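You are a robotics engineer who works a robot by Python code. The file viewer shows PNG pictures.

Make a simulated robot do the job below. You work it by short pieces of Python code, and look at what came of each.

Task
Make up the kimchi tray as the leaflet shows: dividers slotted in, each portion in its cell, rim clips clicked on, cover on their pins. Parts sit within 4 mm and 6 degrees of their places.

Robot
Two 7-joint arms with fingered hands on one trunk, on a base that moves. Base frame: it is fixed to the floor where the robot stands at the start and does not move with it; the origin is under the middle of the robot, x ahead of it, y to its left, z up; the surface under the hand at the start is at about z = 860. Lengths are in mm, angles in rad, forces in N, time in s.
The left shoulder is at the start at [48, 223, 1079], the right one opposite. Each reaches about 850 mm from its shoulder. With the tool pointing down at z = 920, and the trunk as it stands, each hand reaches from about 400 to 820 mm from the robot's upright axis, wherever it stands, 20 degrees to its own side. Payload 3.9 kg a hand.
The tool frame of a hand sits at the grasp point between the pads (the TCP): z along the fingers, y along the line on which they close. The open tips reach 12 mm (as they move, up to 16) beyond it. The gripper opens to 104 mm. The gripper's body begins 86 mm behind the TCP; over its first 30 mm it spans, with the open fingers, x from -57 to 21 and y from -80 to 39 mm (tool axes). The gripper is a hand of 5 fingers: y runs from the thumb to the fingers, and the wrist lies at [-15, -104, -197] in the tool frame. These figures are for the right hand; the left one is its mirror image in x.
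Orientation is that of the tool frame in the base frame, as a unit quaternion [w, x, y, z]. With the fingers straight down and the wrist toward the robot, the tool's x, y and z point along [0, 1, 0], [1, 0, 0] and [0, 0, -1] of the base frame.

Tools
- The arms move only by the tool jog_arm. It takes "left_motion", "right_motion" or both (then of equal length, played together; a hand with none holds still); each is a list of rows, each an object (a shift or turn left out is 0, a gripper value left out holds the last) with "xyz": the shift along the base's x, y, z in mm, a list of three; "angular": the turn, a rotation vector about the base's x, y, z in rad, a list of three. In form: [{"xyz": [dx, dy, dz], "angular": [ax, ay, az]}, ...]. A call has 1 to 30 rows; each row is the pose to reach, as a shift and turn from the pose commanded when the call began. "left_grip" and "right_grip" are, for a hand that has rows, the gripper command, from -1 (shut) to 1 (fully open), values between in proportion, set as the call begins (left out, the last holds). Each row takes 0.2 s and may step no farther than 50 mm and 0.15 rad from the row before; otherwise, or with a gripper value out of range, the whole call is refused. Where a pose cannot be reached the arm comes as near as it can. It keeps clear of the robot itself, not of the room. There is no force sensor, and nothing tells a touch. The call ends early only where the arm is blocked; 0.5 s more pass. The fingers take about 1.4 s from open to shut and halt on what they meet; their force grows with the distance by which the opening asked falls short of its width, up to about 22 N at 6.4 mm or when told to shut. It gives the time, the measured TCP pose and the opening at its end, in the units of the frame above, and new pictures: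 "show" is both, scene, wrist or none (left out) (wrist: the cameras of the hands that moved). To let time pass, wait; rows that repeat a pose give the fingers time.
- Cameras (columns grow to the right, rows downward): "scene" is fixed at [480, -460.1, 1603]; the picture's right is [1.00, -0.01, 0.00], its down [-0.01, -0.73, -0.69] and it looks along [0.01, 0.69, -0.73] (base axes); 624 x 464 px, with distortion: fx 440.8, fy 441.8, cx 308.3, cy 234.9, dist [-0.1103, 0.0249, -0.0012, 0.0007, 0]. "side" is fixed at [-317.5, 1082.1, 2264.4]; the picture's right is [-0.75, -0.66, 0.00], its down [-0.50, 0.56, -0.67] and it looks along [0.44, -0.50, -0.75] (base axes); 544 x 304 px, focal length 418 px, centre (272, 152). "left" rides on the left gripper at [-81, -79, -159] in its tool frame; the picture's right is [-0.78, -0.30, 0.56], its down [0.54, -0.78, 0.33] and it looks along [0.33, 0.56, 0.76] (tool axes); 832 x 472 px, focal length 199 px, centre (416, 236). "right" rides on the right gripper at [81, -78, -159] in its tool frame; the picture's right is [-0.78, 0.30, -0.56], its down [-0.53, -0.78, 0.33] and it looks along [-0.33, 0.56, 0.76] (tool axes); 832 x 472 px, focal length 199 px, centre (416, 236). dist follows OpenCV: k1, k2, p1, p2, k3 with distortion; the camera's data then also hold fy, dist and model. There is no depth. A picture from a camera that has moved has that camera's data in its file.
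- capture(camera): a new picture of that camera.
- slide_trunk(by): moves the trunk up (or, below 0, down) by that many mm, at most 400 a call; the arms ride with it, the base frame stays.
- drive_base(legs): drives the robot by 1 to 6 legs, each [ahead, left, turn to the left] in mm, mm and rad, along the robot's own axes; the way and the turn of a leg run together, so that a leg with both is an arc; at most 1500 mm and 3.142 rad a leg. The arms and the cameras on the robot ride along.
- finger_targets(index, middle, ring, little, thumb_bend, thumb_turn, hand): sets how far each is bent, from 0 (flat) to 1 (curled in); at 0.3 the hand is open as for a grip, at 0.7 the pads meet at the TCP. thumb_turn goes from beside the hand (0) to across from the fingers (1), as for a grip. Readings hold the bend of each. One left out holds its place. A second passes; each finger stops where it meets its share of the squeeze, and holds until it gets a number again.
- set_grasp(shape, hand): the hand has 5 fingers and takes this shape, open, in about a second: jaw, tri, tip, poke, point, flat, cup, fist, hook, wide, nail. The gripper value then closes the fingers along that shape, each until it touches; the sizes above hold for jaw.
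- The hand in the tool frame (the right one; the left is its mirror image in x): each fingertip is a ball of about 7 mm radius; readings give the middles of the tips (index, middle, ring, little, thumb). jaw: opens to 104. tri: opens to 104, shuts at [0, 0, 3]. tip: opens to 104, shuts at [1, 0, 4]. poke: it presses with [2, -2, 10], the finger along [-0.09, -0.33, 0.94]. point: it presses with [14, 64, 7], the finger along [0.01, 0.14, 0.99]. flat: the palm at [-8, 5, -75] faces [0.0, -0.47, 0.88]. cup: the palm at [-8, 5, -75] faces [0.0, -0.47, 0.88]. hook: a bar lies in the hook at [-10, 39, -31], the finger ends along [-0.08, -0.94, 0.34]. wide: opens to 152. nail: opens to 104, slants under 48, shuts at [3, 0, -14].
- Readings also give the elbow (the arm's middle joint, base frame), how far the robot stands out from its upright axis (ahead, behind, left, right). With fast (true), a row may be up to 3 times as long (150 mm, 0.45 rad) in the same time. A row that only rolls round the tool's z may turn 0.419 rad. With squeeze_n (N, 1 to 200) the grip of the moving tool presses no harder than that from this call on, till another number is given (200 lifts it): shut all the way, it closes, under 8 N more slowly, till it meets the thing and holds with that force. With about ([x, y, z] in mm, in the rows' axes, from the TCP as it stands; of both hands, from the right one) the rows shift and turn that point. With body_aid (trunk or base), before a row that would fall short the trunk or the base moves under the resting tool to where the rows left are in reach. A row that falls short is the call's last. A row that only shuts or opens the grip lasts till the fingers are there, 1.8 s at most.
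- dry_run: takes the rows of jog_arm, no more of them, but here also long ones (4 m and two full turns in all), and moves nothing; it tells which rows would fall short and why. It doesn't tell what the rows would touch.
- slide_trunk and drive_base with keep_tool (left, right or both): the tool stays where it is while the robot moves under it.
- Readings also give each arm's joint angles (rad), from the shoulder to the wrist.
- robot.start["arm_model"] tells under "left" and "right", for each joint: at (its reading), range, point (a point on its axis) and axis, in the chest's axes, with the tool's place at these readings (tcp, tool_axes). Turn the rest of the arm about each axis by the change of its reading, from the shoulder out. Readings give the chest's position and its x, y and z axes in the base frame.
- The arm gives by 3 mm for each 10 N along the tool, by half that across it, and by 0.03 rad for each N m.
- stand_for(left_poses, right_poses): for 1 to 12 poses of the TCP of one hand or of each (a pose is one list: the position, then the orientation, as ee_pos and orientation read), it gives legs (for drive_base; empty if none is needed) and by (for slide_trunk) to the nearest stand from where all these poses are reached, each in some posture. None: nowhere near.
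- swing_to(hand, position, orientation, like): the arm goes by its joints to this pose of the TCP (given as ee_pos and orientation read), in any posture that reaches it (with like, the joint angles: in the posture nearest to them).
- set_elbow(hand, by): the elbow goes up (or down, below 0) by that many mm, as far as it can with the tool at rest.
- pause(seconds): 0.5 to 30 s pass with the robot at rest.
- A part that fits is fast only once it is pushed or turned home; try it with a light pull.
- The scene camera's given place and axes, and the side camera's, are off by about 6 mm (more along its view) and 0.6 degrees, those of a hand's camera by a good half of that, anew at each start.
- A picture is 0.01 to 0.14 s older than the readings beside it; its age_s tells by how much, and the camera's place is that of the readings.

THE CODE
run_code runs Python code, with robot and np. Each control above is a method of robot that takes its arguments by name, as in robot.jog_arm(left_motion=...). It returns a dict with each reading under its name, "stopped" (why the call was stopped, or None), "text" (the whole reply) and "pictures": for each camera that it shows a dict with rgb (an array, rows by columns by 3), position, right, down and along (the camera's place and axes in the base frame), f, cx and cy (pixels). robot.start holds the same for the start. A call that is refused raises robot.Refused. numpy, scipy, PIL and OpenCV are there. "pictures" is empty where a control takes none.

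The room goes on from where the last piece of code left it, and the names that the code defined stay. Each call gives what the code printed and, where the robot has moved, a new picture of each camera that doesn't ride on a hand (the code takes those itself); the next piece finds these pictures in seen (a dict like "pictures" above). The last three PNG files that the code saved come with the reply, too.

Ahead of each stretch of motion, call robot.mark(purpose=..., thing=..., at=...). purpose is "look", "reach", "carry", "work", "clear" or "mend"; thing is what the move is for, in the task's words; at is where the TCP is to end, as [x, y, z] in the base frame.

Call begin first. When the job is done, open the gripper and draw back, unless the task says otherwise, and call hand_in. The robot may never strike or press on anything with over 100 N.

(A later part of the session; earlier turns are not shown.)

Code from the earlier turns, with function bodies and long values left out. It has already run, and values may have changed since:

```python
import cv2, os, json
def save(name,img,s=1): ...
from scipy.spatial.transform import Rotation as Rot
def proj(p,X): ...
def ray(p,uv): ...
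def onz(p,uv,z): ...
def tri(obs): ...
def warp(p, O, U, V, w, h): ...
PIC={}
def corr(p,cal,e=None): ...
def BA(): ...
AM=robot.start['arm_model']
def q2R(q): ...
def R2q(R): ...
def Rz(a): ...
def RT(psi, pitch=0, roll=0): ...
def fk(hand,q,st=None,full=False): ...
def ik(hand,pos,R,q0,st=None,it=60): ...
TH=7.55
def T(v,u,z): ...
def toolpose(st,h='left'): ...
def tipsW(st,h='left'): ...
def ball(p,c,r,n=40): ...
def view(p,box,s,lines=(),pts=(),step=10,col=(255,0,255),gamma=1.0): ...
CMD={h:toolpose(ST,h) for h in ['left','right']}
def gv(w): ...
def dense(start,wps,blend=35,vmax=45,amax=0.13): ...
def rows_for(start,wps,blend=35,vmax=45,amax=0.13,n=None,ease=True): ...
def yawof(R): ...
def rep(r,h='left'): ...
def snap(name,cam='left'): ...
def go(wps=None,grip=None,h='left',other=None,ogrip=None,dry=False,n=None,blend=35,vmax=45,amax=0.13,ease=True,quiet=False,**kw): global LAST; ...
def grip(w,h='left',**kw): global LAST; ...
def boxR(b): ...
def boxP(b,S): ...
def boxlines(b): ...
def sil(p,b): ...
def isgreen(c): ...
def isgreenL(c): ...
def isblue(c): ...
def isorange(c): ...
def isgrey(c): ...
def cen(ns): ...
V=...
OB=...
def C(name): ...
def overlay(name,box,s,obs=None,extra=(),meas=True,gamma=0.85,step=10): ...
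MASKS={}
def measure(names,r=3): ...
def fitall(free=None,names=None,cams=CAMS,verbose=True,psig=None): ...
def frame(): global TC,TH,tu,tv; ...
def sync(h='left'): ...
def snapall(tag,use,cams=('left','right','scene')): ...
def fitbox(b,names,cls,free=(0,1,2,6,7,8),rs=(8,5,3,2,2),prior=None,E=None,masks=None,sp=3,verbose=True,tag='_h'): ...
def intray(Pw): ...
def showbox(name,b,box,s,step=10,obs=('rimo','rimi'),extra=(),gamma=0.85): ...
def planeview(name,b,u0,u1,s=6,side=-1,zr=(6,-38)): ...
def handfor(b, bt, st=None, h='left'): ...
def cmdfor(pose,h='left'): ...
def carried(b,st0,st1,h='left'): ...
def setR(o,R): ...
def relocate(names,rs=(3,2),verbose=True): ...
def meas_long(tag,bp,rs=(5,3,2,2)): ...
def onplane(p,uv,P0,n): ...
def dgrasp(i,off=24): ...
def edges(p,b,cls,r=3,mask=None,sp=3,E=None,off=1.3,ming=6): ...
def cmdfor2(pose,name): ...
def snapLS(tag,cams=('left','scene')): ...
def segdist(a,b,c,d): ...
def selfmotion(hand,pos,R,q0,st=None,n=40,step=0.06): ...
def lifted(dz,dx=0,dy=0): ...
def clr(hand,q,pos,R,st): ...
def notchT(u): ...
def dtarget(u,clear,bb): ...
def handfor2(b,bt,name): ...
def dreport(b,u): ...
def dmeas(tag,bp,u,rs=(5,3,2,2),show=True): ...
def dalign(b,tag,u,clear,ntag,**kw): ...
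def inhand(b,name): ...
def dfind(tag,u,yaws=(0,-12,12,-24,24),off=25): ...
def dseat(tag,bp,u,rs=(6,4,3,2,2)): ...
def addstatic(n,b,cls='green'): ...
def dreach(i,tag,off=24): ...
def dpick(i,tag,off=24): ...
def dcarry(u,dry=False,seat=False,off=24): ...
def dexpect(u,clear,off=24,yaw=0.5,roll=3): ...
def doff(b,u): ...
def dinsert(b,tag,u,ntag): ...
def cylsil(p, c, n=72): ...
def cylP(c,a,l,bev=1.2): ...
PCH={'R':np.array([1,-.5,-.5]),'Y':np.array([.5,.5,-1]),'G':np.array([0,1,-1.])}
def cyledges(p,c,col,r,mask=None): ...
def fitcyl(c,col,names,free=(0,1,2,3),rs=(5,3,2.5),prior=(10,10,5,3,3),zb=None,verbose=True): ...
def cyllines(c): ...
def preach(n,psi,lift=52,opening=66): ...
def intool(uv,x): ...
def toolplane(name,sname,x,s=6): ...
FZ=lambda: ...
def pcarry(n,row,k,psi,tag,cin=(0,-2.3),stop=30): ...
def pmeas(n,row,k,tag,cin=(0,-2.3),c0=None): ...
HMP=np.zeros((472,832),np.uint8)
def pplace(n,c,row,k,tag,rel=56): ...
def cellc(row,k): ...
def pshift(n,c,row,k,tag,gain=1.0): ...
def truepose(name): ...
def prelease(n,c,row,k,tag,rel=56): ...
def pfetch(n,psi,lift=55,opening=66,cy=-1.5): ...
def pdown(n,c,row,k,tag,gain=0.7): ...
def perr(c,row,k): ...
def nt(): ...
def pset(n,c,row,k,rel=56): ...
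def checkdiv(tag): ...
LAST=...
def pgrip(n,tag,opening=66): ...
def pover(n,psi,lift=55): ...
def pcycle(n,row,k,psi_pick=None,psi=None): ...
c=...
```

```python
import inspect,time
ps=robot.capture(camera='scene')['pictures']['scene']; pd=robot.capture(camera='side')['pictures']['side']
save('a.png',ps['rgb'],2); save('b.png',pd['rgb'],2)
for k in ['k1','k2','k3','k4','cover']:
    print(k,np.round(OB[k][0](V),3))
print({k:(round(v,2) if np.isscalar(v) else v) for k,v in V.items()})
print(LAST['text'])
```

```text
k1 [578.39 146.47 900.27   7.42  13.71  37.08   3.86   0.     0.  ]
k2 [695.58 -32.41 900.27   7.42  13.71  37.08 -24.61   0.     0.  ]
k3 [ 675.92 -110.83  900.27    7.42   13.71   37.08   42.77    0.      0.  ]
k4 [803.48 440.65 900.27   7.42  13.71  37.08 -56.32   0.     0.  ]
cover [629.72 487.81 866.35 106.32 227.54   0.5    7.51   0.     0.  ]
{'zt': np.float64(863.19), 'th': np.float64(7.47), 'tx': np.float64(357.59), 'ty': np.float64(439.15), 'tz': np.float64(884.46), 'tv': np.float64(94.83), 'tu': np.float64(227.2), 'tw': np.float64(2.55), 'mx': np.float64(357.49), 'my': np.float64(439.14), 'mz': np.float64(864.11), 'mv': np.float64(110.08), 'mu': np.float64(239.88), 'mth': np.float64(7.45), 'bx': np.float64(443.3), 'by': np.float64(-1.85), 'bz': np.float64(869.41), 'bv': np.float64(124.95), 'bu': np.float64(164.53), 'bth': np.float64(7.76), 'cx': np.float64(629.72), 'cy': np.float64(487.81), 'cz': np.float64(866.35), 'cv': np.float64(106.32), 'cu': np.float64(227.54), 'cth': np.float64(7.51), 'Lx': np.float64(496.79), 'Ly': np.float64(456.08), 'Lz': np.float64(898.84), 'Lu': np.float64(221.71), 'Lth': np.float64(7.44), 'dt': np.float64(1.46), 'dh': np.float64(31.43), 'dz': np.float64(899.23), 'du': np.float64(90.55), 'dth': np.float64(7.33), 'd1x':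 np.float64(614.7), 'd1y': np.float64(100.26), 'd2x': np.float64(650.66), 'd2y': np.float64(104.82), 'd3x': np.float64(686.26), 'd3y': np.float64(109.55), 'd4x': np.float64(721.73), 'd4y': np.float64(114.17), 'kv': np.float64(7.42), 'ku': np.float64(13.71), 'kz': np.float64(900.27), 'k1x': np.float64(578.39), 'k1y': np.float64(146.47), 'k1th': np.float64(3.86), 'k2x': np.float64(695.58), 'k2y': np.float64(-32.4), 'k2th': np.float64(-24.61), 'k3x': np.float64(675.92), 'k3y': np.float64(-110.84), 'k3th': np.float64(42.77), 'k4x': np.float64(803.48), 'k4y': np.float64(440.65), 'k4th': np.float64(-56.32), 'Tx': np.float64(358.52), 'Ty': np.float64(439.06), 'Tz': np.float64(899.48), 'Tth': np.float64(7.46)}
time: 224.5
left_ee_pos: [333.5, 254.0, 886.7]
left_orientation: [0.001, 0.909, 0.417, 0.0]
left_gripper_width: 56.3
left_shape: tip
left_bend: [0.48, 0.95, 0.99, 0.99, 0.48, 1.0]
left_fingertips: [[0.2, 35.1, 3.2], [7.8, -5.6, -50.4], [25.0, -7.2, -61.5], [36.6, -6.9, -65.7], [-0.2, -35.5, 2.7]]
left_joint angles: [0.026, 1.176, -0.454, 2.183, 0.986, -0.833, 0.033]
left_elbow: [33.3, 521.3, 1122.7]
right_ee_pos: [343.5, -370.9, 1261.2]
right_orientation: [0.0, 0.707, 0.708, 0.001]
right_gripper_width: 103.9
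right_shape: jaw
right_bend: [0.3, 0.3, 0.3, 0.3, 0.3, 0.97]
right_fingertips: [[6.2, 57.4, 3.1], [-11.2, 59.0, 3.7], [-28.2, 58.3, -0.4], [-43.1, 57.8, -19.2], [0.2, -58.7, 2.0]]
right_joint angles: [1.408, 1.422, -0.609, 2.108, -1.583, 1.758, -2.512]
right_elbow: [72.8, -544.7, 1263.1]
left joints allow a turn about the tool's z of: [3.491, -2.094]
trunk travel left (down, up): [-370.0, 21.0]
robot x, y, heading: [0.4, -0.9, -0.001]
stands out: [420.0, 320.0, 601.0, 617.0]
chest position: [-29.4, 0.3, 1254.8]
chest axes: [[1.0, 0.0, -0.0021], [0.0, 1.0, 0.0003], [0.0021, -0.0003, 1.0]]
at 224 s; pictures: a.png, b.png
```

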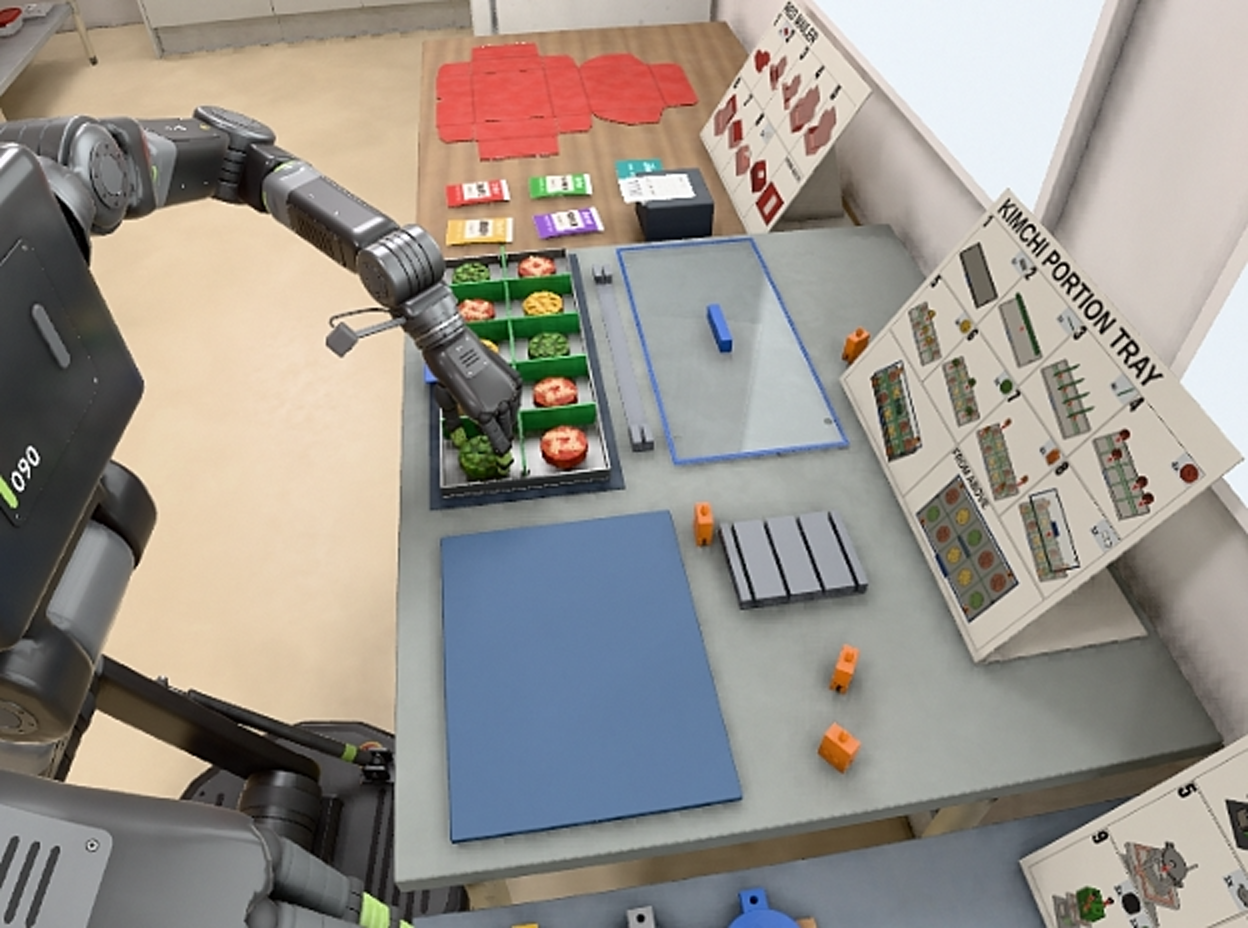

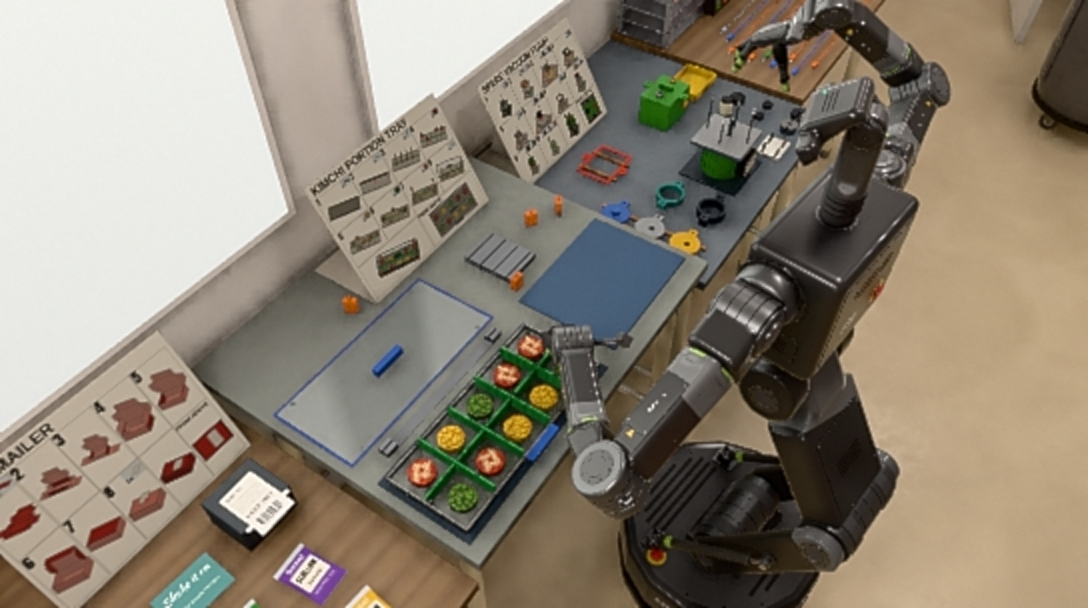

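```python
print(list(PIC.keys()))
cb=OB['cover'][0](V)
cv_=np.array([np.cos(np.radians(cb[6])),np.sin(np.radians(cb[6])),0]);cu_=np.array([-cv_[1],cv_[0],0]);cc_=np.array([cb[0],cb[1],0])
def covpt(v,u,z): return cc_+v*cv_+u*cu_+[0,0,z]
def patch(name,fn,r=16,s=8):
    p=C(name); g=(np.arange(2*r*s)+0.5)/s-r
    A,B=np.meshgrid(-g,-g,indexing='ij')  # rows: first arg decreasing, cols: second decreasing
    P=fn(A,B); uv=proj(p,P.reshape(-1,3)).reshape(P.shape[:2]+(2,)).astype(np.float32)
    return cv2.remap(p['rgb'],uv[...,0]-0.5,uv[...,1]-0.5,cv2.INTER_CUBIC)
# which pictures see each hole at the best resolution
for sv in (-1,1):
    for su in (-1,1):
        P=covpt(94*sv,184*su,866.3);L=[]
        for n in PIC:
            p=C(n);d=(P-p['position'])@p['along']
            if d<30: continue
            uv=proj(p,P);H,W=p['rgb'].shape[:2]
            if 10<uv[0]<W-10 and 10<uv[1]<H-10:
                J=np.stack([proj(p,P+e)-uv for e in (cv_,cu_)]);L.append((round(float(np.linalg.svd(J)[1][1]),2),n))
        print(sv,su,sorted(L)[::-1][:10])
```

```text
['scene0', 'side0', 'left0', 'right0', 'L1', 'L2', 'L3', 'L4', 'R4', 'S4', 'D4', 'L5', 'R5', 'S5', 'D5', 'L6', 'R6', 'S6', 'D6', 'L7', 'R7', 'S7', 'D7', 'L8', 'R8', 'S8', 'D8', 'L9', 'R9', 'S9', 'D9', 'L10', 'R10', 'S10', 'D10', 'L11', 'R11', 'S11', 'D11', 'L12', 'R12', 'S12', 'D12', 'L13', 'R13', 'S13', 'D13', 'L14', 'S14', 'D14', 'L15', 'L16', 'L17', 'S17', 'L18', 'S18', 'L19', 'S19', 'L20', 'S20', 'L21', 'S21', 'L22', 'S22', 'L23', 'S23', 'L24', 'S24', 'L25', 'L26', 'S26', 'L27', 'S27', 'L28', 'S28', 'L29', 'S29', 'L30', 'L31', 'S31', 'L32', 'S32', 'L33', 'S33', 'L34', 'S34', 'L35', 'L36', 'S36', 'L37', 'S37', 'L38', 'S38', 'L39', 'S39', 'L40', 'S40', 'L41', 'S41', 'D41', 'L42', 'S42', 'L43', 'S43', 'L44', 'S44', 'L45',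 'S45', 'L46', 'S46', 'L47', 'S47', 'L49', 'S49', 'L50', 'S50', 'L51', 'S51', 'L52', 'S52', 'L53', 'S53', 'L54', 'S54', 'L55', 'S55', 'L56', 'S56', 'L57', 'S57', 'L58', 'S58', 'L59', 'S59', 'L60', 'S60', 'L61', 'S61', 'L62', 'S62', 'L63', 'S63', 'L64', 'S64', 'L65', 'S65', 'L66', 'S66', 'L67', 'S67', 'L68', 'S68', 'L69', 'S69', 'L70', 'S70', 'L71', 'S71', 'L72', 'S72', 'L73', 'S73', 'L74', 'S74', 'L75', 'S75', 'L76', 'S76', 'L77', 'S77', 'L78', 'S78', 'L79', 'S79', 'L80', 'S80', 'L81', 'S81', 'L82', 'S82', 'L83', 'S83']
-1 -1 [(0.87, 'L3'), (0.87, 'L2'), (0.79, 'L1'), (0.62, 'L15'), (0.57, 'L25'), (0.52, 'L30'), (0.52, 'L14'), (0.5, 'L76'), (0.49, 'L72'), (0.48, 'right0')]
-1 1 [(0.55, 'L29'), (0.55, 'L28'), (0.55, 'L27'), (0.54, 'L18'), (0.54, 'L17'), (0.52, 'L26'), (0.51, 'L19'), (0.4, 'L62'), (0.4, 'L61'), (0.4, 'L60')]
1 -1 [(0.39, 'L1'), (0.38, 'L3'), (0.38, 'L2'), (0.38, 'L16'), (0.38, 'L15'), (0.34, 'L25'), (0.32, 'right0'), (0.32, 'R9'), (0.32, 'R8'), (0.32, 'R7')]
1 1 [(0.33, 'L27'), (0.33, 'L18'), (0.33, 'L17'), (0.31, 'L29'), (0.31, 'L28'), (0.3, 'L26'), (0.29, 'L19'), (0.23, 'L1'), (0.22, 'L73'), (0.22, 'L60')]
at 224 s; pictures: none, as the robot has not moved
```

```python
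sets={(-1,-1):['L3','L2','L1','L15','L25','L30','right0','S83'],(-1,1):['L29','L28','L27','L18','L17','L26','L19','S83'],(1,-1):['L1','L3','L2','L16','L15','L25','right0','S83'],(1,1):['L27','L18','L17','L29','L28','L26','L19','S83']}
rows=[]
for (sv,su),ns in sets.items():
    r_=[]
    for n in ns:
        fn=lambda A,B:cc_+(94*sv+A)[...,None]*cv_+(184*su+B)[...,None]*cu_+np.array([0,0,866.3])
        im=patch(n,fn,16,5).astype(float); lo,hi=np.percentile(im,[1,99.5]); im=np.clip((im-lo)/(hi-lo)*255,0,255).astype(np.uint8).copy()
        cv2.drawMarker(im,(80,80),(255,0,0),cv2.MARKER_CROSS,7,1);cv2.putText(im,n+str((sv,su)),(2,12),0,0.4,(255,255,0),1)
        r_.append(im)
    rows.append(np.hstack(r_))
save('a.png',np.vstack(rows))
```

```text
at 224 s; pictures: a.png
```

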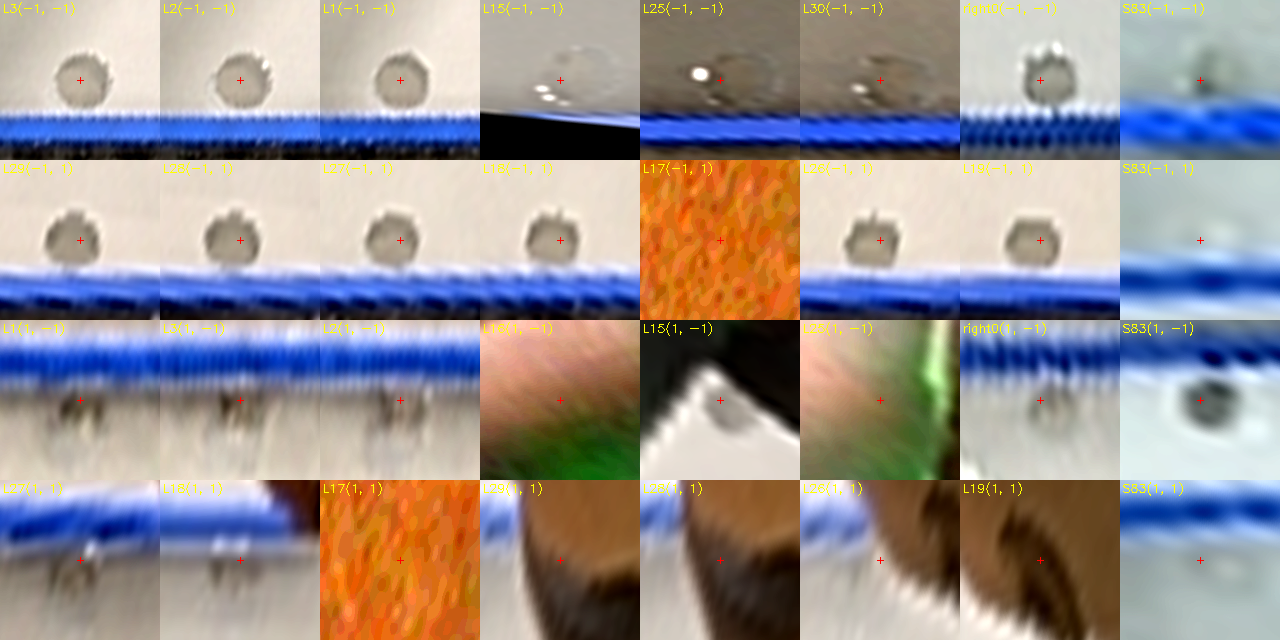

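```python
def best(P,k=8,dirn=None):
    L=[]
    for n in PIC:
        p=C(n);d=(P-p['position'])@p['along']
        if d<30: continue
        uv=proj(p,P);H,W=p['rgb'].shape[:2]
        if 15<uv[0]<W-15 and 15<uv[1]<H-15:
            px=p['rgb'][int(uv[1]),int(uv[0])].astype(int)
            if not(px[0]>px[2]+50 and px[0]>px[1]+25): continue
            w=P-p['position'];w/=np.linalg.norm(w)
            s=np.linalg.norm(proj(p,P+[0,0,1])-uv)
            if dirn is not None: s*=abs(w@dirn)**2
            L.append((round(float(s),2),n))
    return sorted(L)[::-1][:k]
ims=[]
for k in ['k1','k2','k3','k4']:
    b=np.array(OB[k][0](V));R=boxR(b)
    L=best(b[:3]-[0,0,15],6,R[:,1]);print(k,L)
    row=[]
    for s_,n in L[:5]:
        p=C(n);sg=np.sign((p['position']-b[:3])@R[:,1])
        O=b[:3]+R@np.array([-18,sg*b[4],16])
        im=warp(p,O,R[:,0]/5,-R[:,2]/5,180,290).copy()
        for z in range(0,-41,-5): cv2.line(im,(0,(16-z)*5),(8,(16-z)*5),(255,255,0),1)
        cv2.putText(im,k+n,(2,12),0,0.4,(255,255,0),1);row.append(im)
    while len(row)<5: row.append(np.zeros((290,180,3),np.uint8))
    ims.append(np.hstack(row))
save('a.png',np.vstack(ims))
m=AM['left'];print(np.array(m['point']).round(0),np.array(m['range']).round(2),m['tcp'])
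```

```text
k1 [(0.84, 'L1'), (0.37, 'L60'), (0.33, 'L77'), (0.33, 'L75'), (0.33, 'L74'), (0.32, 'L29')]
k2 [(0.11, 'L29'), (0.11, 'L28'), (0.11, 'L18'), (0.1, 'L27'), (0.09, 'scene0'), (0.09, 'S9')]
k3 [(0.66, 'L25'), (0.63, 'L30'), (0.58, 'L42'), (0.57, 'L35'), (0.55, 'L71'), (0.55, 'L70')]
k4 [(0.45, 'L46'), (0.45, 'L45'), (0.45, 'L44'), (0.45, 'L43'), (0.43, 'L3'), (0.43, 'L2')]
[[ 38. 152.   1.]
 [ 38. 221.   1.]
 [ 79. 310. -10.]
 [184. 515. -16.]
 [220. 486.  71.]
 [272. 390. 245.]
 [311. 390. 206.]] [[-1.15  2.97]
 [-0.4   2.57]
 [-2.57  2.57]
 [ 0.03  2.51]
 [-2.86  2.86]
 [-2.01  2.01]
 [-3.    3.  ]] [402.1, 375.8, 63.7]
at 224 s; pictures: a.png
```

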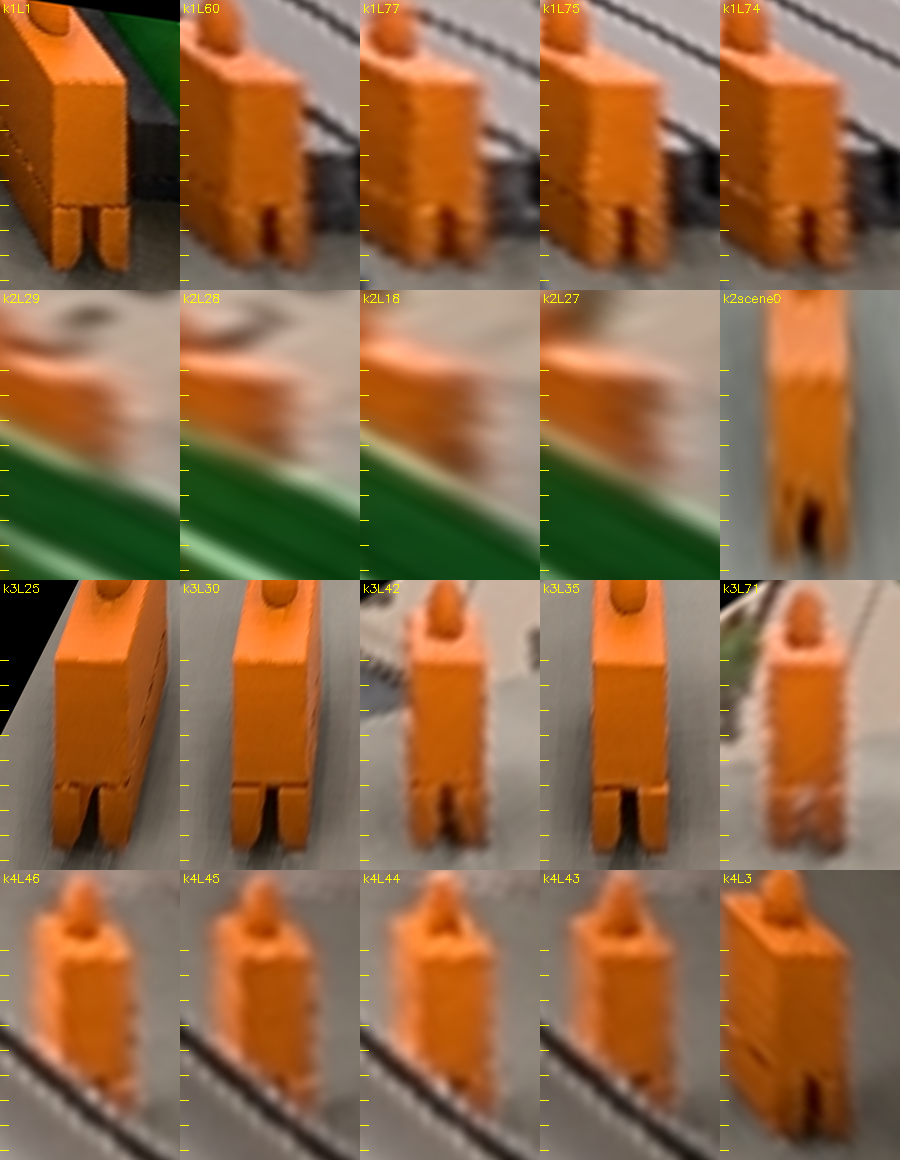

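```python
ST0=dict(LAST)
def standst(dx,dy,dth,dz=0,st=None):
    st=st or ST0;s=dict(st);Rb=Rz(np.radians(dth))
    s['chest position']=list(Rb@np.array(st['chest position'])+[dx,dy,dz]);s['chest axes']=(Rb@np.array(st['chest axes']).T).T.tolist();return s
UK=184.8;VK=93.55
PL={'NR':T(-VK,-UK,902.5),'FR':T(VK,-UK,902.5),'NL':T(-VK,UK,902.5),'FL':T(VK,UK,902.5)}
KP={k:np.array(OB[k][0](V)) for k in ['k1','k2','k3','k4']}
qL=np.array(LAST['left_joint angles']);qR=np.array(LAST['right_joint angles'])
def test(h,pos,R,st,q0=None):
    q,e,m,el=ik(h,np.array(pos,float),R,q0 if q0 is not None else (qL if h=='left' else qR),st)
    return q,e,m,el,clr(h,q,np.array(pos,float),R,st)
def show(h,nm,pos,R,st,q0=None):
    q,e,m,el,c=test(h,pos,R,st,q0);print(h,nm,'err %.0f margin %.2f clr %.0f'%(e,m,c),'q',q.round(2),'elbow',el.round(0));return q
for k,b in KP.items():
    show('left',k,[b[0],b[1],893],RT(b[6]),ST0)
for k,p in PL.items(): show('left',k,p,RT(TH),ST0)
for k,b in KP.items():
    if k!='k4': show('right',k,[b[0],b[1],893],RT(b[6]),ST0,qL)
for k in ['NR','FR']:
    for ps in (TH,TH+90,TH+180):
        show('right',k+' %d'%ps,PL[k],RT(ps),ST0,qL)
print(AM['right']['range'])
print(robot.stand_for(left_poses=[list(PL['NR'])+list(R2q(RT(TH))),[KP['k2'][0],KP['k2'][1],893]+list(R2q(RT(KP['k2'][6])))]))
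print(robot.stand_for(left_poses=[list(PL['FL'])+list(R2q(RT(TH))),[KP['k4'][0],KP['k4'][1],893]+list(R2q(RT(KP['k4'][6])))]))
print(robot.stand_for(right_poses=[list(PL['NR'])+list(R2q(RT(TH))),[KP['k3'][0],KP['k3'][1],893]+list(R2q(RT(KP['k3'][6])))]))
```

```text
left k1 err 0 margin 0.70 clr 106 q [ 0.76  0.38 -0.79  1.46  0.33 -1.3   0.76] elbow [ 232.  330. 1041.]
left k2 err 41 margin 0.05 clr 102 q [ 1.26 -0.28 -1.2   0.09  1.12 -0.68 -0.08] elbow [ 311.  156. 1146.]
left k3 err 170 margin 0.10 clr 208 q [ 1.13 -0.3  -0.83  0.39 -0.11 -1.44  1.55] elbow [ 293.   80. 1170.]
left k4 err 214 margin 0.00 clr 128 q [ 1.33  0.35 -0.75  0.03  1.37 -1.3  -1.56] elbow [ 296.  351. 1165.]
left NR err 0 margin 0.00 clr 106 q [-0.08  1.01 -0.52  2.51  0.19 -1.44  1.14] elbow [  12.  493. 1072.]
left FR err 0 margin 0.59 clr 106 q [ 0.49  0.82 -0.66  1.92  0.46 -1.31  0.86] elbow [ 132.  453. 1058.]
left NL err 0 margin 0.63 clr 106 q [ 0.32  1.93 -1.35  1.73  0.81  0.15  0.96] elbow [ -18.  535. 1350.]
left FL err 0 margin 0.02 clr 106 q [-1.13  1.82  0.37  1.21  2.44 -0.31 -0.57] elbow [  95.  538. 1276.]
right k1 err 0 margin 0.12 clr 106 q [ 1.18 -0.28 -1.45  0.71  0.58 -1.08  1.11] elbow [ 297. -115. 1140.]
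right k2 err 18 margin 0.18 clr 122 q [ 1.19 -0.23 -0.92  0.33  0.17 -1.08  1.11] elbow [ 304. -101. 1179.]
right k3 err 0 margin 0.41 clr 103 q [ 1.16  0.1  -0.81  0.45  1.15 -0.93 -0.68] elbow [ 314. -244. 1135.]
right NR 7 err 0 margin 0.01 clr 106 q [ 0.88 -0.39 -1.59  1.45  0.25 -1.74  1.55] elbow [ 237.  -82. 1066.]
right NR 97 err 0 margin 0.26 clr 106 q [ 1.01 -0.14 -1.47  1.42  1.13 -1.02 -0.22] elbow [ 283. -159. 1086.]
right NR 187 err 208 margin 0.00 clr 57 q [ 1.19 -0.4  -1.59  0.65  1.81 -1.72 -2.02] elbow [ 282.  -78. 1146.]
right FR 7 err 99 margin 0.00 clr 148 q [ 1.15 -0.4  -1.54  0.71  0.53 -1.22  1.27] elbow [ 277.  -78. 1135.]
right FR 97 err 176 margin 0.00 clr 203 q [ 1.27 -0.4  -1.2   0.03  1.65 -1.06 -1.28] elbow [ 292.  -79. 1175.]
right FR 187 err 276 margin 0.13 clr 170 q [ 1.29 -0.27 -1.33  0.33  1.53 -1.85 -2.26] elbow [ 295.  -78. 1188.]
[[-1.15192, 2.96706], [-0.40143, 2.56563], [-2.56563, 2.56563], [0.03491, 2.51327], [-2.86234, 2.86234], [-2.00713, 2.00713], [-3.00197, 3.00197]]
{'stopped': None, 'text': 'legs: [[0.0, -150.0, 0.0], [0.0, 0.0, -0.262]]\nby: -300.0', 'legs': [[0.0, -150.0, 0.0], [0.0, 0.0, -0.262]], 'by': -300.0, 'pictures': {}}
{'stopped': None, 'text': 'legs: [[225.0, 150.0, 0.0], [0.0, 0.0, -0.262]]\nby: 0.0', 'legs': [[225.0, 150.0, 0.0], [0.0, 0.0, -0.262]], 'by': 0.0, 'pictures': {}}
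{'stopped': None, 'text': 'legs: [[75.0, 0.0, 0.0], [0.0, 0.0, 0.262]]\nby: 0.0', 'legs': [[75.0, 0.0, 0.0], [0.0, 0.0, 0.262]], 'by': 0.0, 'pictures': {}}
at 224 s; pictures: scene, side
```

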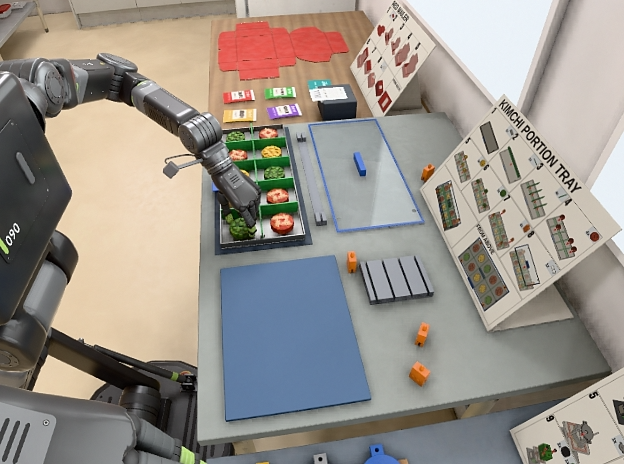

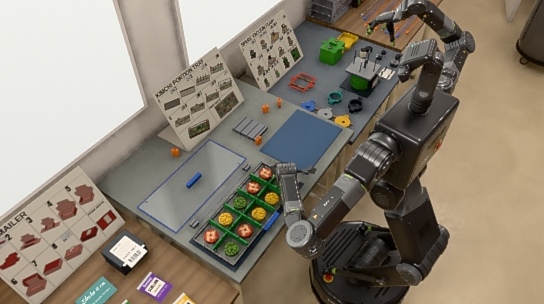

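```python
snap('Sx','scene');snap('Dx','side')
p=C('Sx')
for uv in [(199.5,444),(198.5,400),(198.5,300),(200,220),(204,150),(609,372),(445,113),(207,126)]:
    print(uv,onz(p,np.array(uv,float),863.2).round(0))
save('a.png',view(C('Dx'),(200,60,500,304),4,step=20))
save('b.png',view(C('Sx'),(0,40,260,464),3,step=20))
print(robot.start.keys())
print(robot.start['text'][-1500:])
```

```text
(199.5, 444) [ 303. -219.  863.]
(198.5, 400) [ 292. -144.  863.]
(198.5, 300) [262.  67. 863.]
(200, 220) [231. 298. 863.]
(204, 150) [198. 581. 863.]
(609, 372) [1040. -119.  863.]
(445, 113) [932. 763. 863.]
(207, 126) [189. 705. 863.]
dict_keys(['stopped', 'text', 'time', 'left_ee_pos', 'left_orientation', 'left_gripper_width', 'left_shape', 'left_bend', 'left_fingertips', 'left_joint angles', 'left_elbow', 'right_ee_pos', 'right_orientation', 'right_gripper_width', 'right_shape', 'right_bend', 'right_fingertips', 'right_joint angles', 'right_elbow', 'trunk travel left (down, up)', 'robot x, y, heading', 'stands out', 'chest position', 'chest axes', 'pictures', 'arm_model'])
time: 0.0
left_ee_pos: [418.1, 379.3, 1090.9]
left_orientation: [0.0, 0.707, 0.708, -0.002]
left_gripper_width: 103.5
left_shape: jaw
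left_bend: [0.3, 0.3, 0.3, 0.3, 0.3, 0.97]
left_fingertips: [[-6.8, 58.7, 3.1], [11.3, 59.2, 3.6], [27.7, 59.5, 0.1], [42.3, 56.7, -19.6], [-0.6, -59.5, 2.1]]
left_joint angles: [1.316, 1.126, -0.253, 1.986, 1.328, -2.012, 0.536]
left_elbow: [189.1, 516.0, 1043.9]
right_ee_pos: [436.5, 10.3, 1109.8]
right_orientation: [0.001, 0.707, 0.707, -0.001]
right_gripper_width: 103.7
right_shape: jaw
right_bend: [0.3, 0.3, 0.3, 0.3, 0.3, 0.97]
right_fingertips: [[6.2, 57.4, 3.1], [-11.2, 59.0, 3.7], [-28.2, 58.3, -0.4], [-43.1, 57.8, -19.2], [0.2, -58.7, 2.0]]
right_joint angles: [2.054, 0.255, -1.192, 1.796, -1.794, 1.918, -1.693]
right_elbow: [350.3, -290.9, 1197.1]
trunk travel left (down, up): [-200.0, 191.0]
robot x, y, heading: [0.4, -0.9, -0.001]
stands out: [513.0, 415.0, 596.0, 350.0]
chest position: [9.5, 1.2, 1083.2]
chest axes: [[0.9912, -0.0002, -0.1327], [0.0, 1.0, -0.0018], [0.1327, 0.0017, 0.9912]]
at 224 s; pictures: a.png, b.png
```

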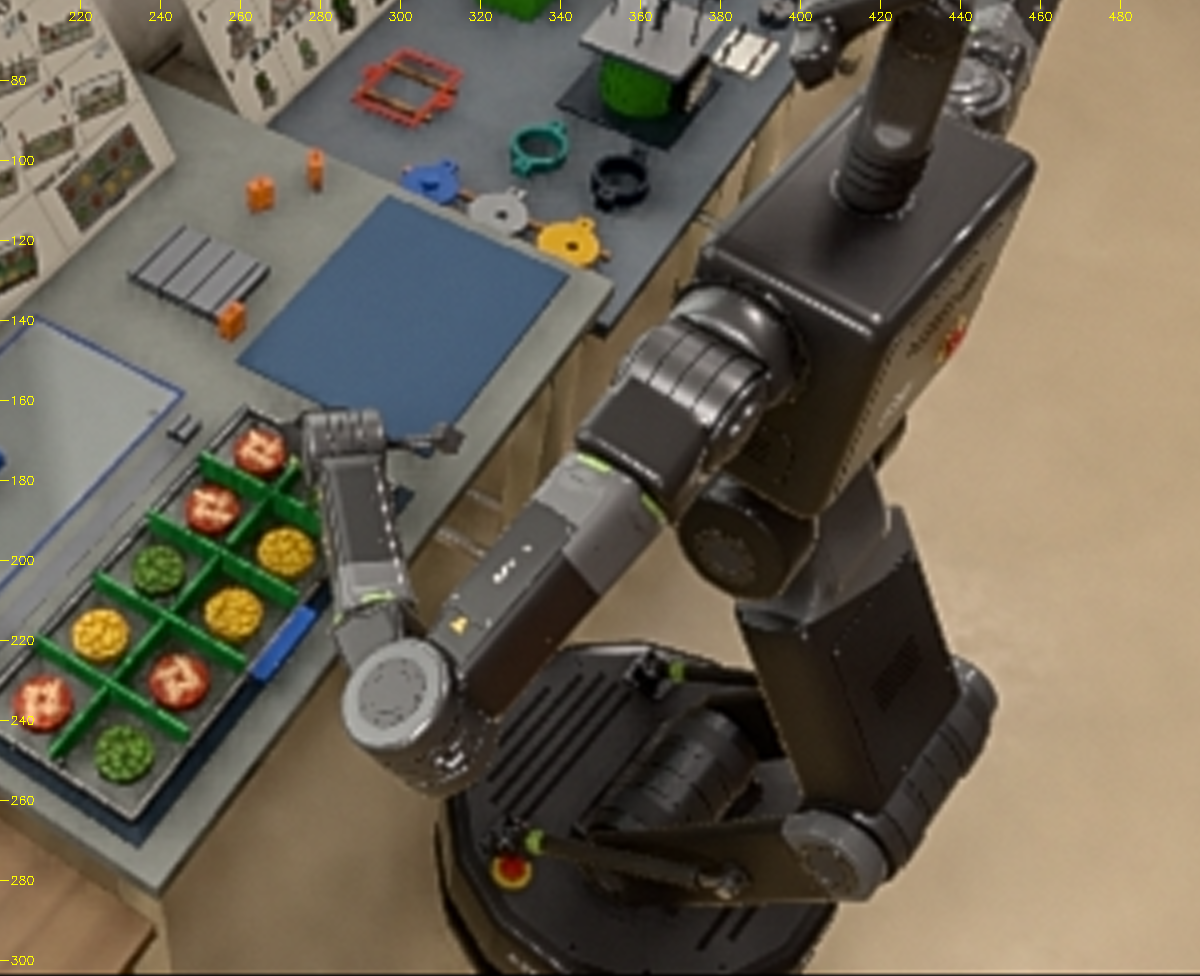

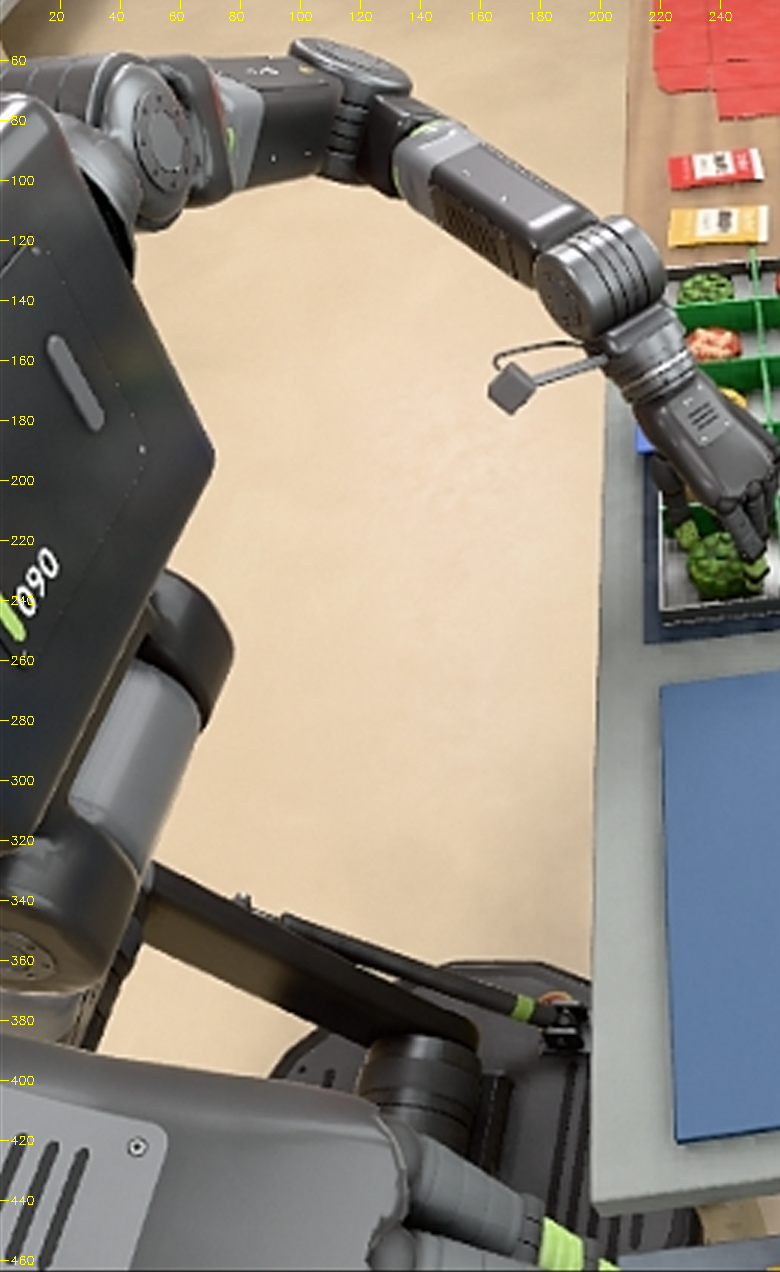

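```python
def ik2(hand,pos,R,q0,st,w=6.0):
    rg=np.array(AM[hand]['range']);mid=rg.mean(1);half=(rg[:,1]-rg[:,0])/2
    q=np.clip(np.array(q0,float),rg[:,0]+0.05,rg[:,1]-0.05)
    for k in range(45):
        p,Rt,pts,axs=fk(hand,q,st,True)
        U,_,Vt=np.linalg.svd(R@Rt.T)
        e=np.r_[pos-p,300*Rot.from_matrix(U@Vt).as_rotvec()]
        J=np.vstack([np.cross(axs,p-pts).T,300*axs.T])
        Jp=J.T@np.linalg.inv(J@J.T+(60 if k<35 else 2)*np.eye(6))
        N=np.eye(7)-np.linalg.pinv(J)@J
        lo=q-rg[:,0];hi=rg[:,1]-q
        g=(np.exp(-lo*4)-np.exp(-hi*4))*(0.35 if k<35 else 0)
        dq=Jp@e+N@g
        dq*=min(1,0.25/max(1e-9,np.abs(dq).max()))
        q=np.clip(q+dq,rg[:,0],rg[:,1])
    return q,np.linalg.norm(e),np.min(np.minimum(q-rg[:,0],rg[:,1]-q)),pts[3]
QN=np.array([0.6,0.7,-0.7,1.6,0.5,-1.1,0.6])
def test(h,pos,R,st,q0=None):
    q,e,m,el=ik2(h,np.array(pos,float),R,QN if q0 is None else q0,st)
    return q,e,m,el,clr(h,q,np.array(pos,float),R,st)
t0=time.time()
poses={k:([b[0],b[1],893],RT(b[6])) for k,b in KP.items()}
poses.update({k:(p,RT(TH)) for k,p in PL.items()})
poses['cp']=([629.7,487.8,885],RT(TH));poses['cq']=([357.6,439.1,930],RT(TH))
for (dx,dy,dth) in [(0,0,0),(0,0,-20),(0,0,-35),(20,-100,0),(20,-100,-20),(30,-150,-15),(30,-200,-15),(30,-200,0),(60,-200,0),(60,100,-30),(60,150,-45),(60,250,-45),(100,200,-30),(100,200,-45)]:
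    st=standst(dx,dy,dth);o=[]
    for k,(p,R) in poses.items():
        q,e,m,el,c=test('left',p,R,st);o.append('%s %s'%(k,('%.2f'%m if e<1.5 else 'X%3d'%e)))
    print((dx,dy,dth),' | '.join(o))
print(time.time()-t0)
save('a.png',view(C('Dx'),(280,130,380,230),10,step=10,gamma=0.7))
for uv in [(318,188),(326,194),(335,185),(330,205)]: print(onz(C('Dx'),np.array(uv,float),0).round(0))
```

```text
(0, 0, 0) k1 0.74 | k2 X 34 | k3 X181 | k4 X203 | NR 0.00 | FR 0.60 | NL 0.64 | FL 1.17 | cp 0.66 | cq 0.42
(0, 0, -20) k1 0.68 | k2 0.78 | k3 X 23 | k4 X160 | NR X 89 | FR 0.35 | NL 0.16 | FL 0.69 | cp 1.11 | cq 0.29
(0, 0, -35) k1 0.52 | k2 0.95 | k3 0.34 | k4 X156 | NR X110 | FR 0.22 | NL X215 | FL 0.30 | cp 0.77 | cq 0.19
(20, -100, 0) k1 0.82 | k2 0.51 | k3 X 47 | k4 X228 | NR 0.06 | FR 0.62 | NL 0.70 | FL 0.59 | cp X 19 | cq 0.66
(20, -100, -20) k1 0.65 | k2 1.01 | k3 0.37 | k4 X196 | NR X 20 | FR 0.41 | NL 0.23 | FL 0.78 | cp 0.77 | cq 0.37
(30, -150, -15) k1 0.71 | k2 1.03 | k3 0.37 | k4 X222 | NR 0.08 | FR 0.52 | NL 0.31 | FL X 15 | cp 0.25 | cq 0.47
(30, -200, -15) k1 0.77 | k2 1.06 | k3 0.37 | k4 X254 | NR 0.21 | FR 0.64 | NL 0.43 | FL X 81 | cp X 73 | cq 0.52
(30, -200, 0) k1 0.95 | k2 0.74 | k3 0.37 | k4 X273 | NR 0.26 | FR 0.79 | NL X125 | FL X110 | cp X 99 | cq 0.55
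(60, -200, 0) k1 0.86 | k2 0.83 | k3 0.45 | k4 X240 | NR 0.22 | FR 0.69 | NL 0.56 | FL X 99 | cp X 73 | cq 0.56
(60, 100, -30) k1 0.43 | k2 0.85 | k3 X  6 | k4 X 33 | NR X129 | FR 0.04 | NL X 88 | FL 0.26 | cp 0.75 | cq X 42
(60, 150, -45) k1 0.36 | k2 0.77 | k3 0.33 | k4 0.64 | NR X106 | FR X 33 | NL X108 | FL X 34 | cp 0.59 | cq X 77
(60, 250, -45) k1 0.24 | k2 0.81 | k3 X 64 | k4 0.91 | NR X 15 | FR 0.06 | NL X  7 | FL 0.23 | cp 0.45 | cq X194
(100, 200, -30) k1 0.22 | k2 0.64 | k3 X 72 | k4 0.88 | NR X 30 | FR 0.04 | NL 0.02 | FL 0.27 | cp 0.48 | cq X191
(100, 200, -45) k1 0.20 | k2 0.70 | k3 X  5 | k4 0.18 | NR X 45 | FR X 47 | NL X 40 | FL 0.08 | cp 0.39 | cq X132
5.736515998840332
[ 550. -395.    0.]
[ 481. -391.    0.]
[ 480. -492.    0.]
[ 409. -338.    0.]
at 224 s; pictures: a.png
```

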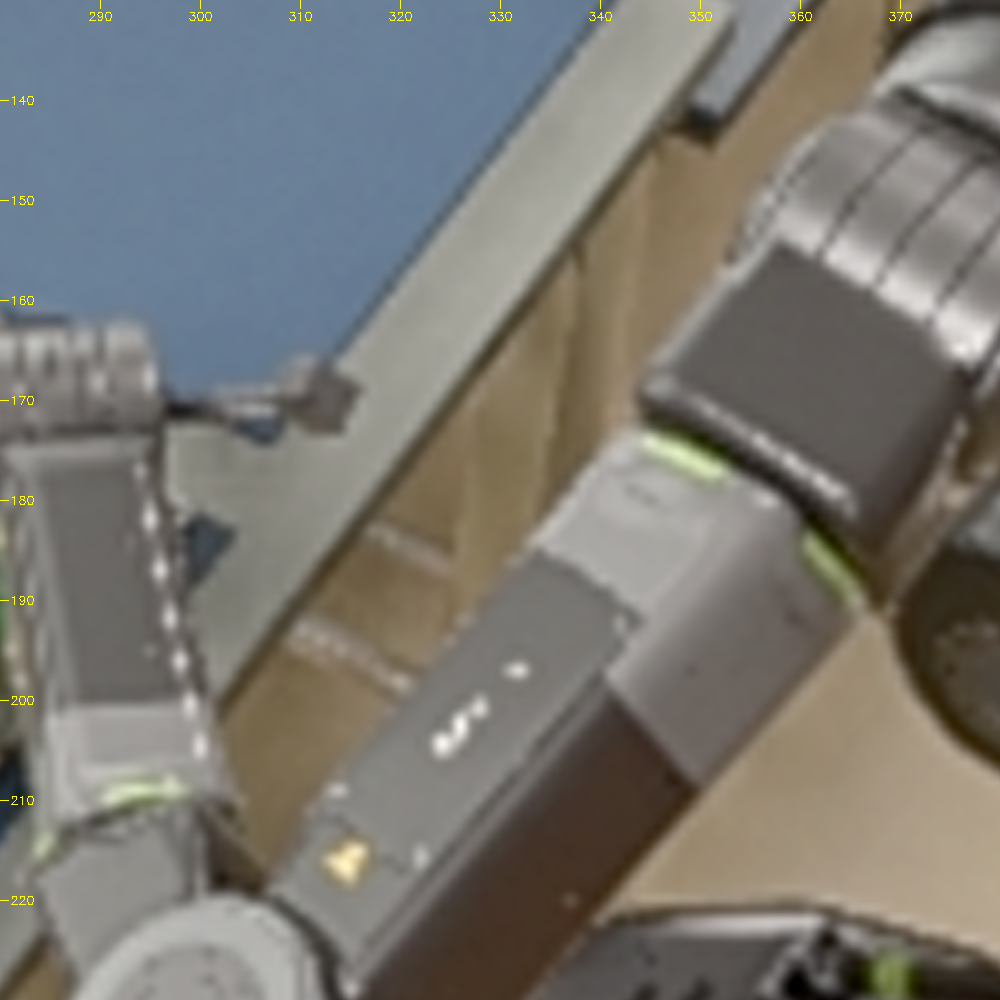

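```python
pS=C('Sx');pD=C('Dx')
def ray_y(p,uv,y):
    a=onz(p,np.array(uv,float),900.);d=a-p['position'];return p['position']+d*(y-p['position'][1])/d[1]
print('waist disc',[ray_y(pD,(385,193),y).round(0) for y in (80,100,120)])
print('waist front',[ray_y(pS,(78,255),y).round(0) for y in (60,80,100)])
print('chest corner',[ray_y(pS,(71.5,190),y).round(0) for y in (120,140,160)])
print('leaflet top-left',tri([(pS,np.array([504,94.])),(pD,np.array([152,102.]))]))
P2={}
for k,b in KP.items():
    if k!='k4': P2[k+'t']=([b[0],b[1],893],RT(b[6]))
P2['k3e']=([KP['k3'][0],KP['k3'][1],893],RT(KP['k3'][6]-90))
P2['k4e']=([KP['k4'][0],KP['k4'][1],893],RT(KP['k4'][6]+90))
for k,p in PL.items():
    P2[k+'t']=(p,RT(TH))
P2['NR-']=(PL['NR'],RT(TH-90));P2['FR-']=(PL['FR'],RT(TH-90));P2['NL+']=(PL['NL'],RT(TH+90));P2['FL+']=(PL['FL'],RT(TH+90));P2['FL-']=(PL['FL'],RT(TH-90));P2['NL-']=(PL['NL'],RT(TH-90))
P2['cp']=poses['cp'];P2['cq']=poses['cq']
def table(stands,keys=None):
    for s in stands:
        st=standst(*s);o=[]
        for k,(p,R) in P2.items():
            if keys and k not in keys: continue
            q,e,m,el,c=test('left',p,R,st);o.append('%s %s%s'%(k,('%.2f'%m if e<1.5 else 'X%3d'%e),'!' if c<55 and e<1.5 else ''))
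        print(s,'|'.join(o))
table([(0,0,0),(0,0,-20),(60,0,-20),(80,60,-20),(100,60,-10),(100,100,-15),(120,100,0),(60,150,-20),(60,200,-20),(100,200,0),(0,-100,-15),(0,-140,-15),(0,-140,-20),(-30,-140,-20)])
```

```text
waist disc [array([-23.,  80., 960.]), array([-29., 100., 986.]), array([ -35.,  120., 1012.])]
waist front [array([  69.,   60., 1015.]), array([ 53.,  80., 992.]), array([ 37., 100., 969.])]
chest corner [array([  77.,  120., 1117.]), array([  63.,  140., 1100.]), array([  49.,  160., 1083.])]
leaflet top-left (array([ 921.27,  424.18, 1108.64]), [array([-5.2,  4. ]), array([-2. , -2.8])])
(0, 0, 0) k1t 0.74|k2t X 34|k3t X181|k3e X 71|k4e X107|NRt 0.00|FRt 0.60|NLt 0.64|FLt 1.17|NR- 0.40|FR- 0.76|NL+ 0.36|FL+ 0.40|FL- X 66|NL- 0.46|cp 0.66|cq 0.42
(0, 0, -20) k1t 0.68|k2t 0.78|k3t X 23|k3e 0.64|k4e X 48|NRt X 89|FRt 0.35|NLt 0.16|FLt 0.69|NR- 0.22|FR- 0.82|NL+ 0.29|FL+ 0.41|FL- X 50|NL- 0.65|cp 1.11|cq 0.29
(60, 0, -20) k1t 0.50|k2t 0.89|k3t 0.34|k3e 0.78|k4e 0.51|NRt X136|FRt 0.16|NLt X171|FLt 0.54|NR- 0.08|FR- 0.62|NL+ 0.35|FL+ 0.33|FL- 0.29|NL- 0.65|cp 0.98|cq 0.19
(80, 60, -20) k1t 0.47|k2t 0.77|k3t 0.05|k3e 0.64|k4e 0.88|NRt X140|FRt 0.08|NLt X 95|FLt 0.45|NR- X 34|FR- 0.47|NL+ 0.22|FL+ 0.22|FL- 0.36|NL- 0.62|cp 0.87|cq 0.00
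(100, 60, -10) k1t 0.46|k2t 0.59|k3t X137|k3e 0.44|k4e 0.76|NRt X132|FRt 0.13|NLt 0.10|FLt 0.61|NR- X 21|FR- 0.52|NL+ 0.20|FL+ 0.30|FL- 0.23|NL- 0.42|cp 0.90|cq X  2
(100, 100, -15) k1t 0.39|k2t 0.59|k3t X135|k3e 0.44|k4e 0.82|NRt X112|FRt 0.09|NLt X 26|FLt 0.51|NR- X 63|FR- 0.43|NL+ 0.09|FL+ 0.20|FL- 0.33|NL- 0.55|cp 0.77|cq X 68
(120, 100, 0) k1t 0.43|k2t 0.28|k3t X251|k3e 0.05|k4e 0.65|NRt X 90|FRt 0.20|NLt 0.34|FLt 0.61|NR- X 14|FR- 0.55|NL+ 0.11|FL+ 0.32|FL- 0.61|NL- 0.47|cp 0.89|cq X 40
(60, 150, -20) k1t 0.39|k2t 0.49|k3t X120|k3e 0.23|k4e 0.83|NRt X 64|FRt 0.18|NLt 0.10|FLt 0.48|NR- X 39|FR- 0.48|NL+ 0.01|FL+ 0.16|FL- 0.38|NL- 0.51|cp 0.78|cq X 95
(60, 200, -20) k1t 0.37|k2t 0.28|k3t X175|k3e X 44|k4e 0.78|NRt X 11|FRt 0.21|NLt 0.09|FLt 0.34|NR- X 24|FR- 0.49|NL+ X 40|FL+ 0.16|FL- 0.40|NL- 0.46|cp 0.72|cq X129
(100, 200, 0) k1t 0.45|k2t X206|k3t X420|k3e X273|k4e 0.43|NRt 0.04|FRt 0.22|NLt 0.05|FLt 0.38|NR- 0.05|FR- 0.62|NL+ X 22|FL+ 0.13|FL- 0.77|NL- 0.45|cp 0.83|cq X 74
(0, -100, -15) k1t 0.79|k2t 0.88|k3t 0.38|k3e 0.76|k4e X 98|NRt 0.01|FRt 0.52|NLt 0.41|FLt 0.69|NR- 0.46|FR- 0.80|NL+ 0.58|FL+ 0.78|FL- X146|NL- X 43|cp 0.50|cq 0.51
(0, -140, -15) k1t 0.82|k2t 0.96|k3t 0.50|k3e 0.85|k4e X113|NRt 0.09|FRt 0.59|NLt 0.31|FLt X200|NR- 0.48|FR- 0.76|NL+ 0.62|FL+ 0.70|FL- X168|NL- X368|cp X 26|cq 0.52
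(0, -140, -20) k1t 0.75|k2t 1.05|k3t 0.42|k3e 0.99|k4e X119|NRt 0.08|FRt 0.55|NLt 0.34|FLt X 19|NR- 0.51|FR- 0.38|NL+ 0.61|FL+ 0.76|FL- X204|NL- X 93|cp X 10|cq 0.43
(-30, -140, -20) k1t 0.87|k2t 0.92|k3t 0.55|k3e 0.80|k4e X147|NRt 0.13|FRt 0.64|NLt 0.32|FLt X 46|NR- 0.49|FR- 0.68|NL+ 0.62|FL+ 0.56|FL- X179|NL- X414|cp X 56|cq 0.50
at 224 s; pictures: none, as the robot has not moved
```

```python
b=KP['k1'];ZG=894.0
psi=b[6]-90
c0=CMD['left'][0]
wps=[(c0+[0,0,55],CMD['left'][1]),(np.array([b[0]-15,b[1]+7,955]),RT(psi)),(np.array([b[0],b[1],ZG+14]),RT(psi))]
go(wps,dry=True,blend=20)
robot.mark(purpose='reach',thing='rim clip',at=[float(b[0]),float(b[1]),ZG])
go(wps,blend=20)
tag=nt();snapLS(tag);MASKS['L'+tag]=HMP;print(tag)
relocate(['L'+tag],(4,2))
bb=fitbox(b,['L'+tag,'S'+tag],cls('orange') if callable(globals().get('cls')) else 'orange',free=(0,1,6),rs=(4,2,2))
inhand(bb,'L'+tag);print(truepose('L'+tag)[0],yawof(truepose('L'+tag)[1]))
save('a.png',showbox('L'+tag,bb,(316,130,536,340),4))
save('b.png',PIC['L'+tag][1]['rgb'])
```

```text
10 rows: every row is in reach
left fingertips at the last pose, as now bent (base frame): [[581.0, 112.0, 904.0], [586.0, 152.0, 958.0], [603.0, 155.0, 969.0], [615.0, 156.0, 974.0], [576.0, 182.0, 905.0]]
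left t 227.1 stop None pos [580.8 144.9 907.2] yaw -86.45 err [ 2.41 -1.57 -0.8 ] [-2.1  1.9 -5.4] w 56.4 q [ 1.05  0.32 -0.77  0.79  1.42 -1.41 -1.3 ] chest [-28.2, -1.9, 1256.0]
84

L84 651 med 0.25 [ 0.33 -0.52 -0.84 -0.06  1.13 -1.05]
box [578.54 145.78 900.27   7.42  13.71  37.08   4.91   0.     0.  ] sd [0.17 0.24 1.2 ] n {'L84': 30, 'S84': 6} med 0.16
in hand: top centre [-1.9 -1.7  7.3] yaw 91.4 up [-0.  0. -1.] tips [[0.2, 35.1, 3.2], [8.2, -4.4, -47.7], [-0.2, -35.5, 2.7]]
[580.56 144.21 907.56] -86.48538042881079
at 227 s; pictures: scene, side, a.png, b.png
```

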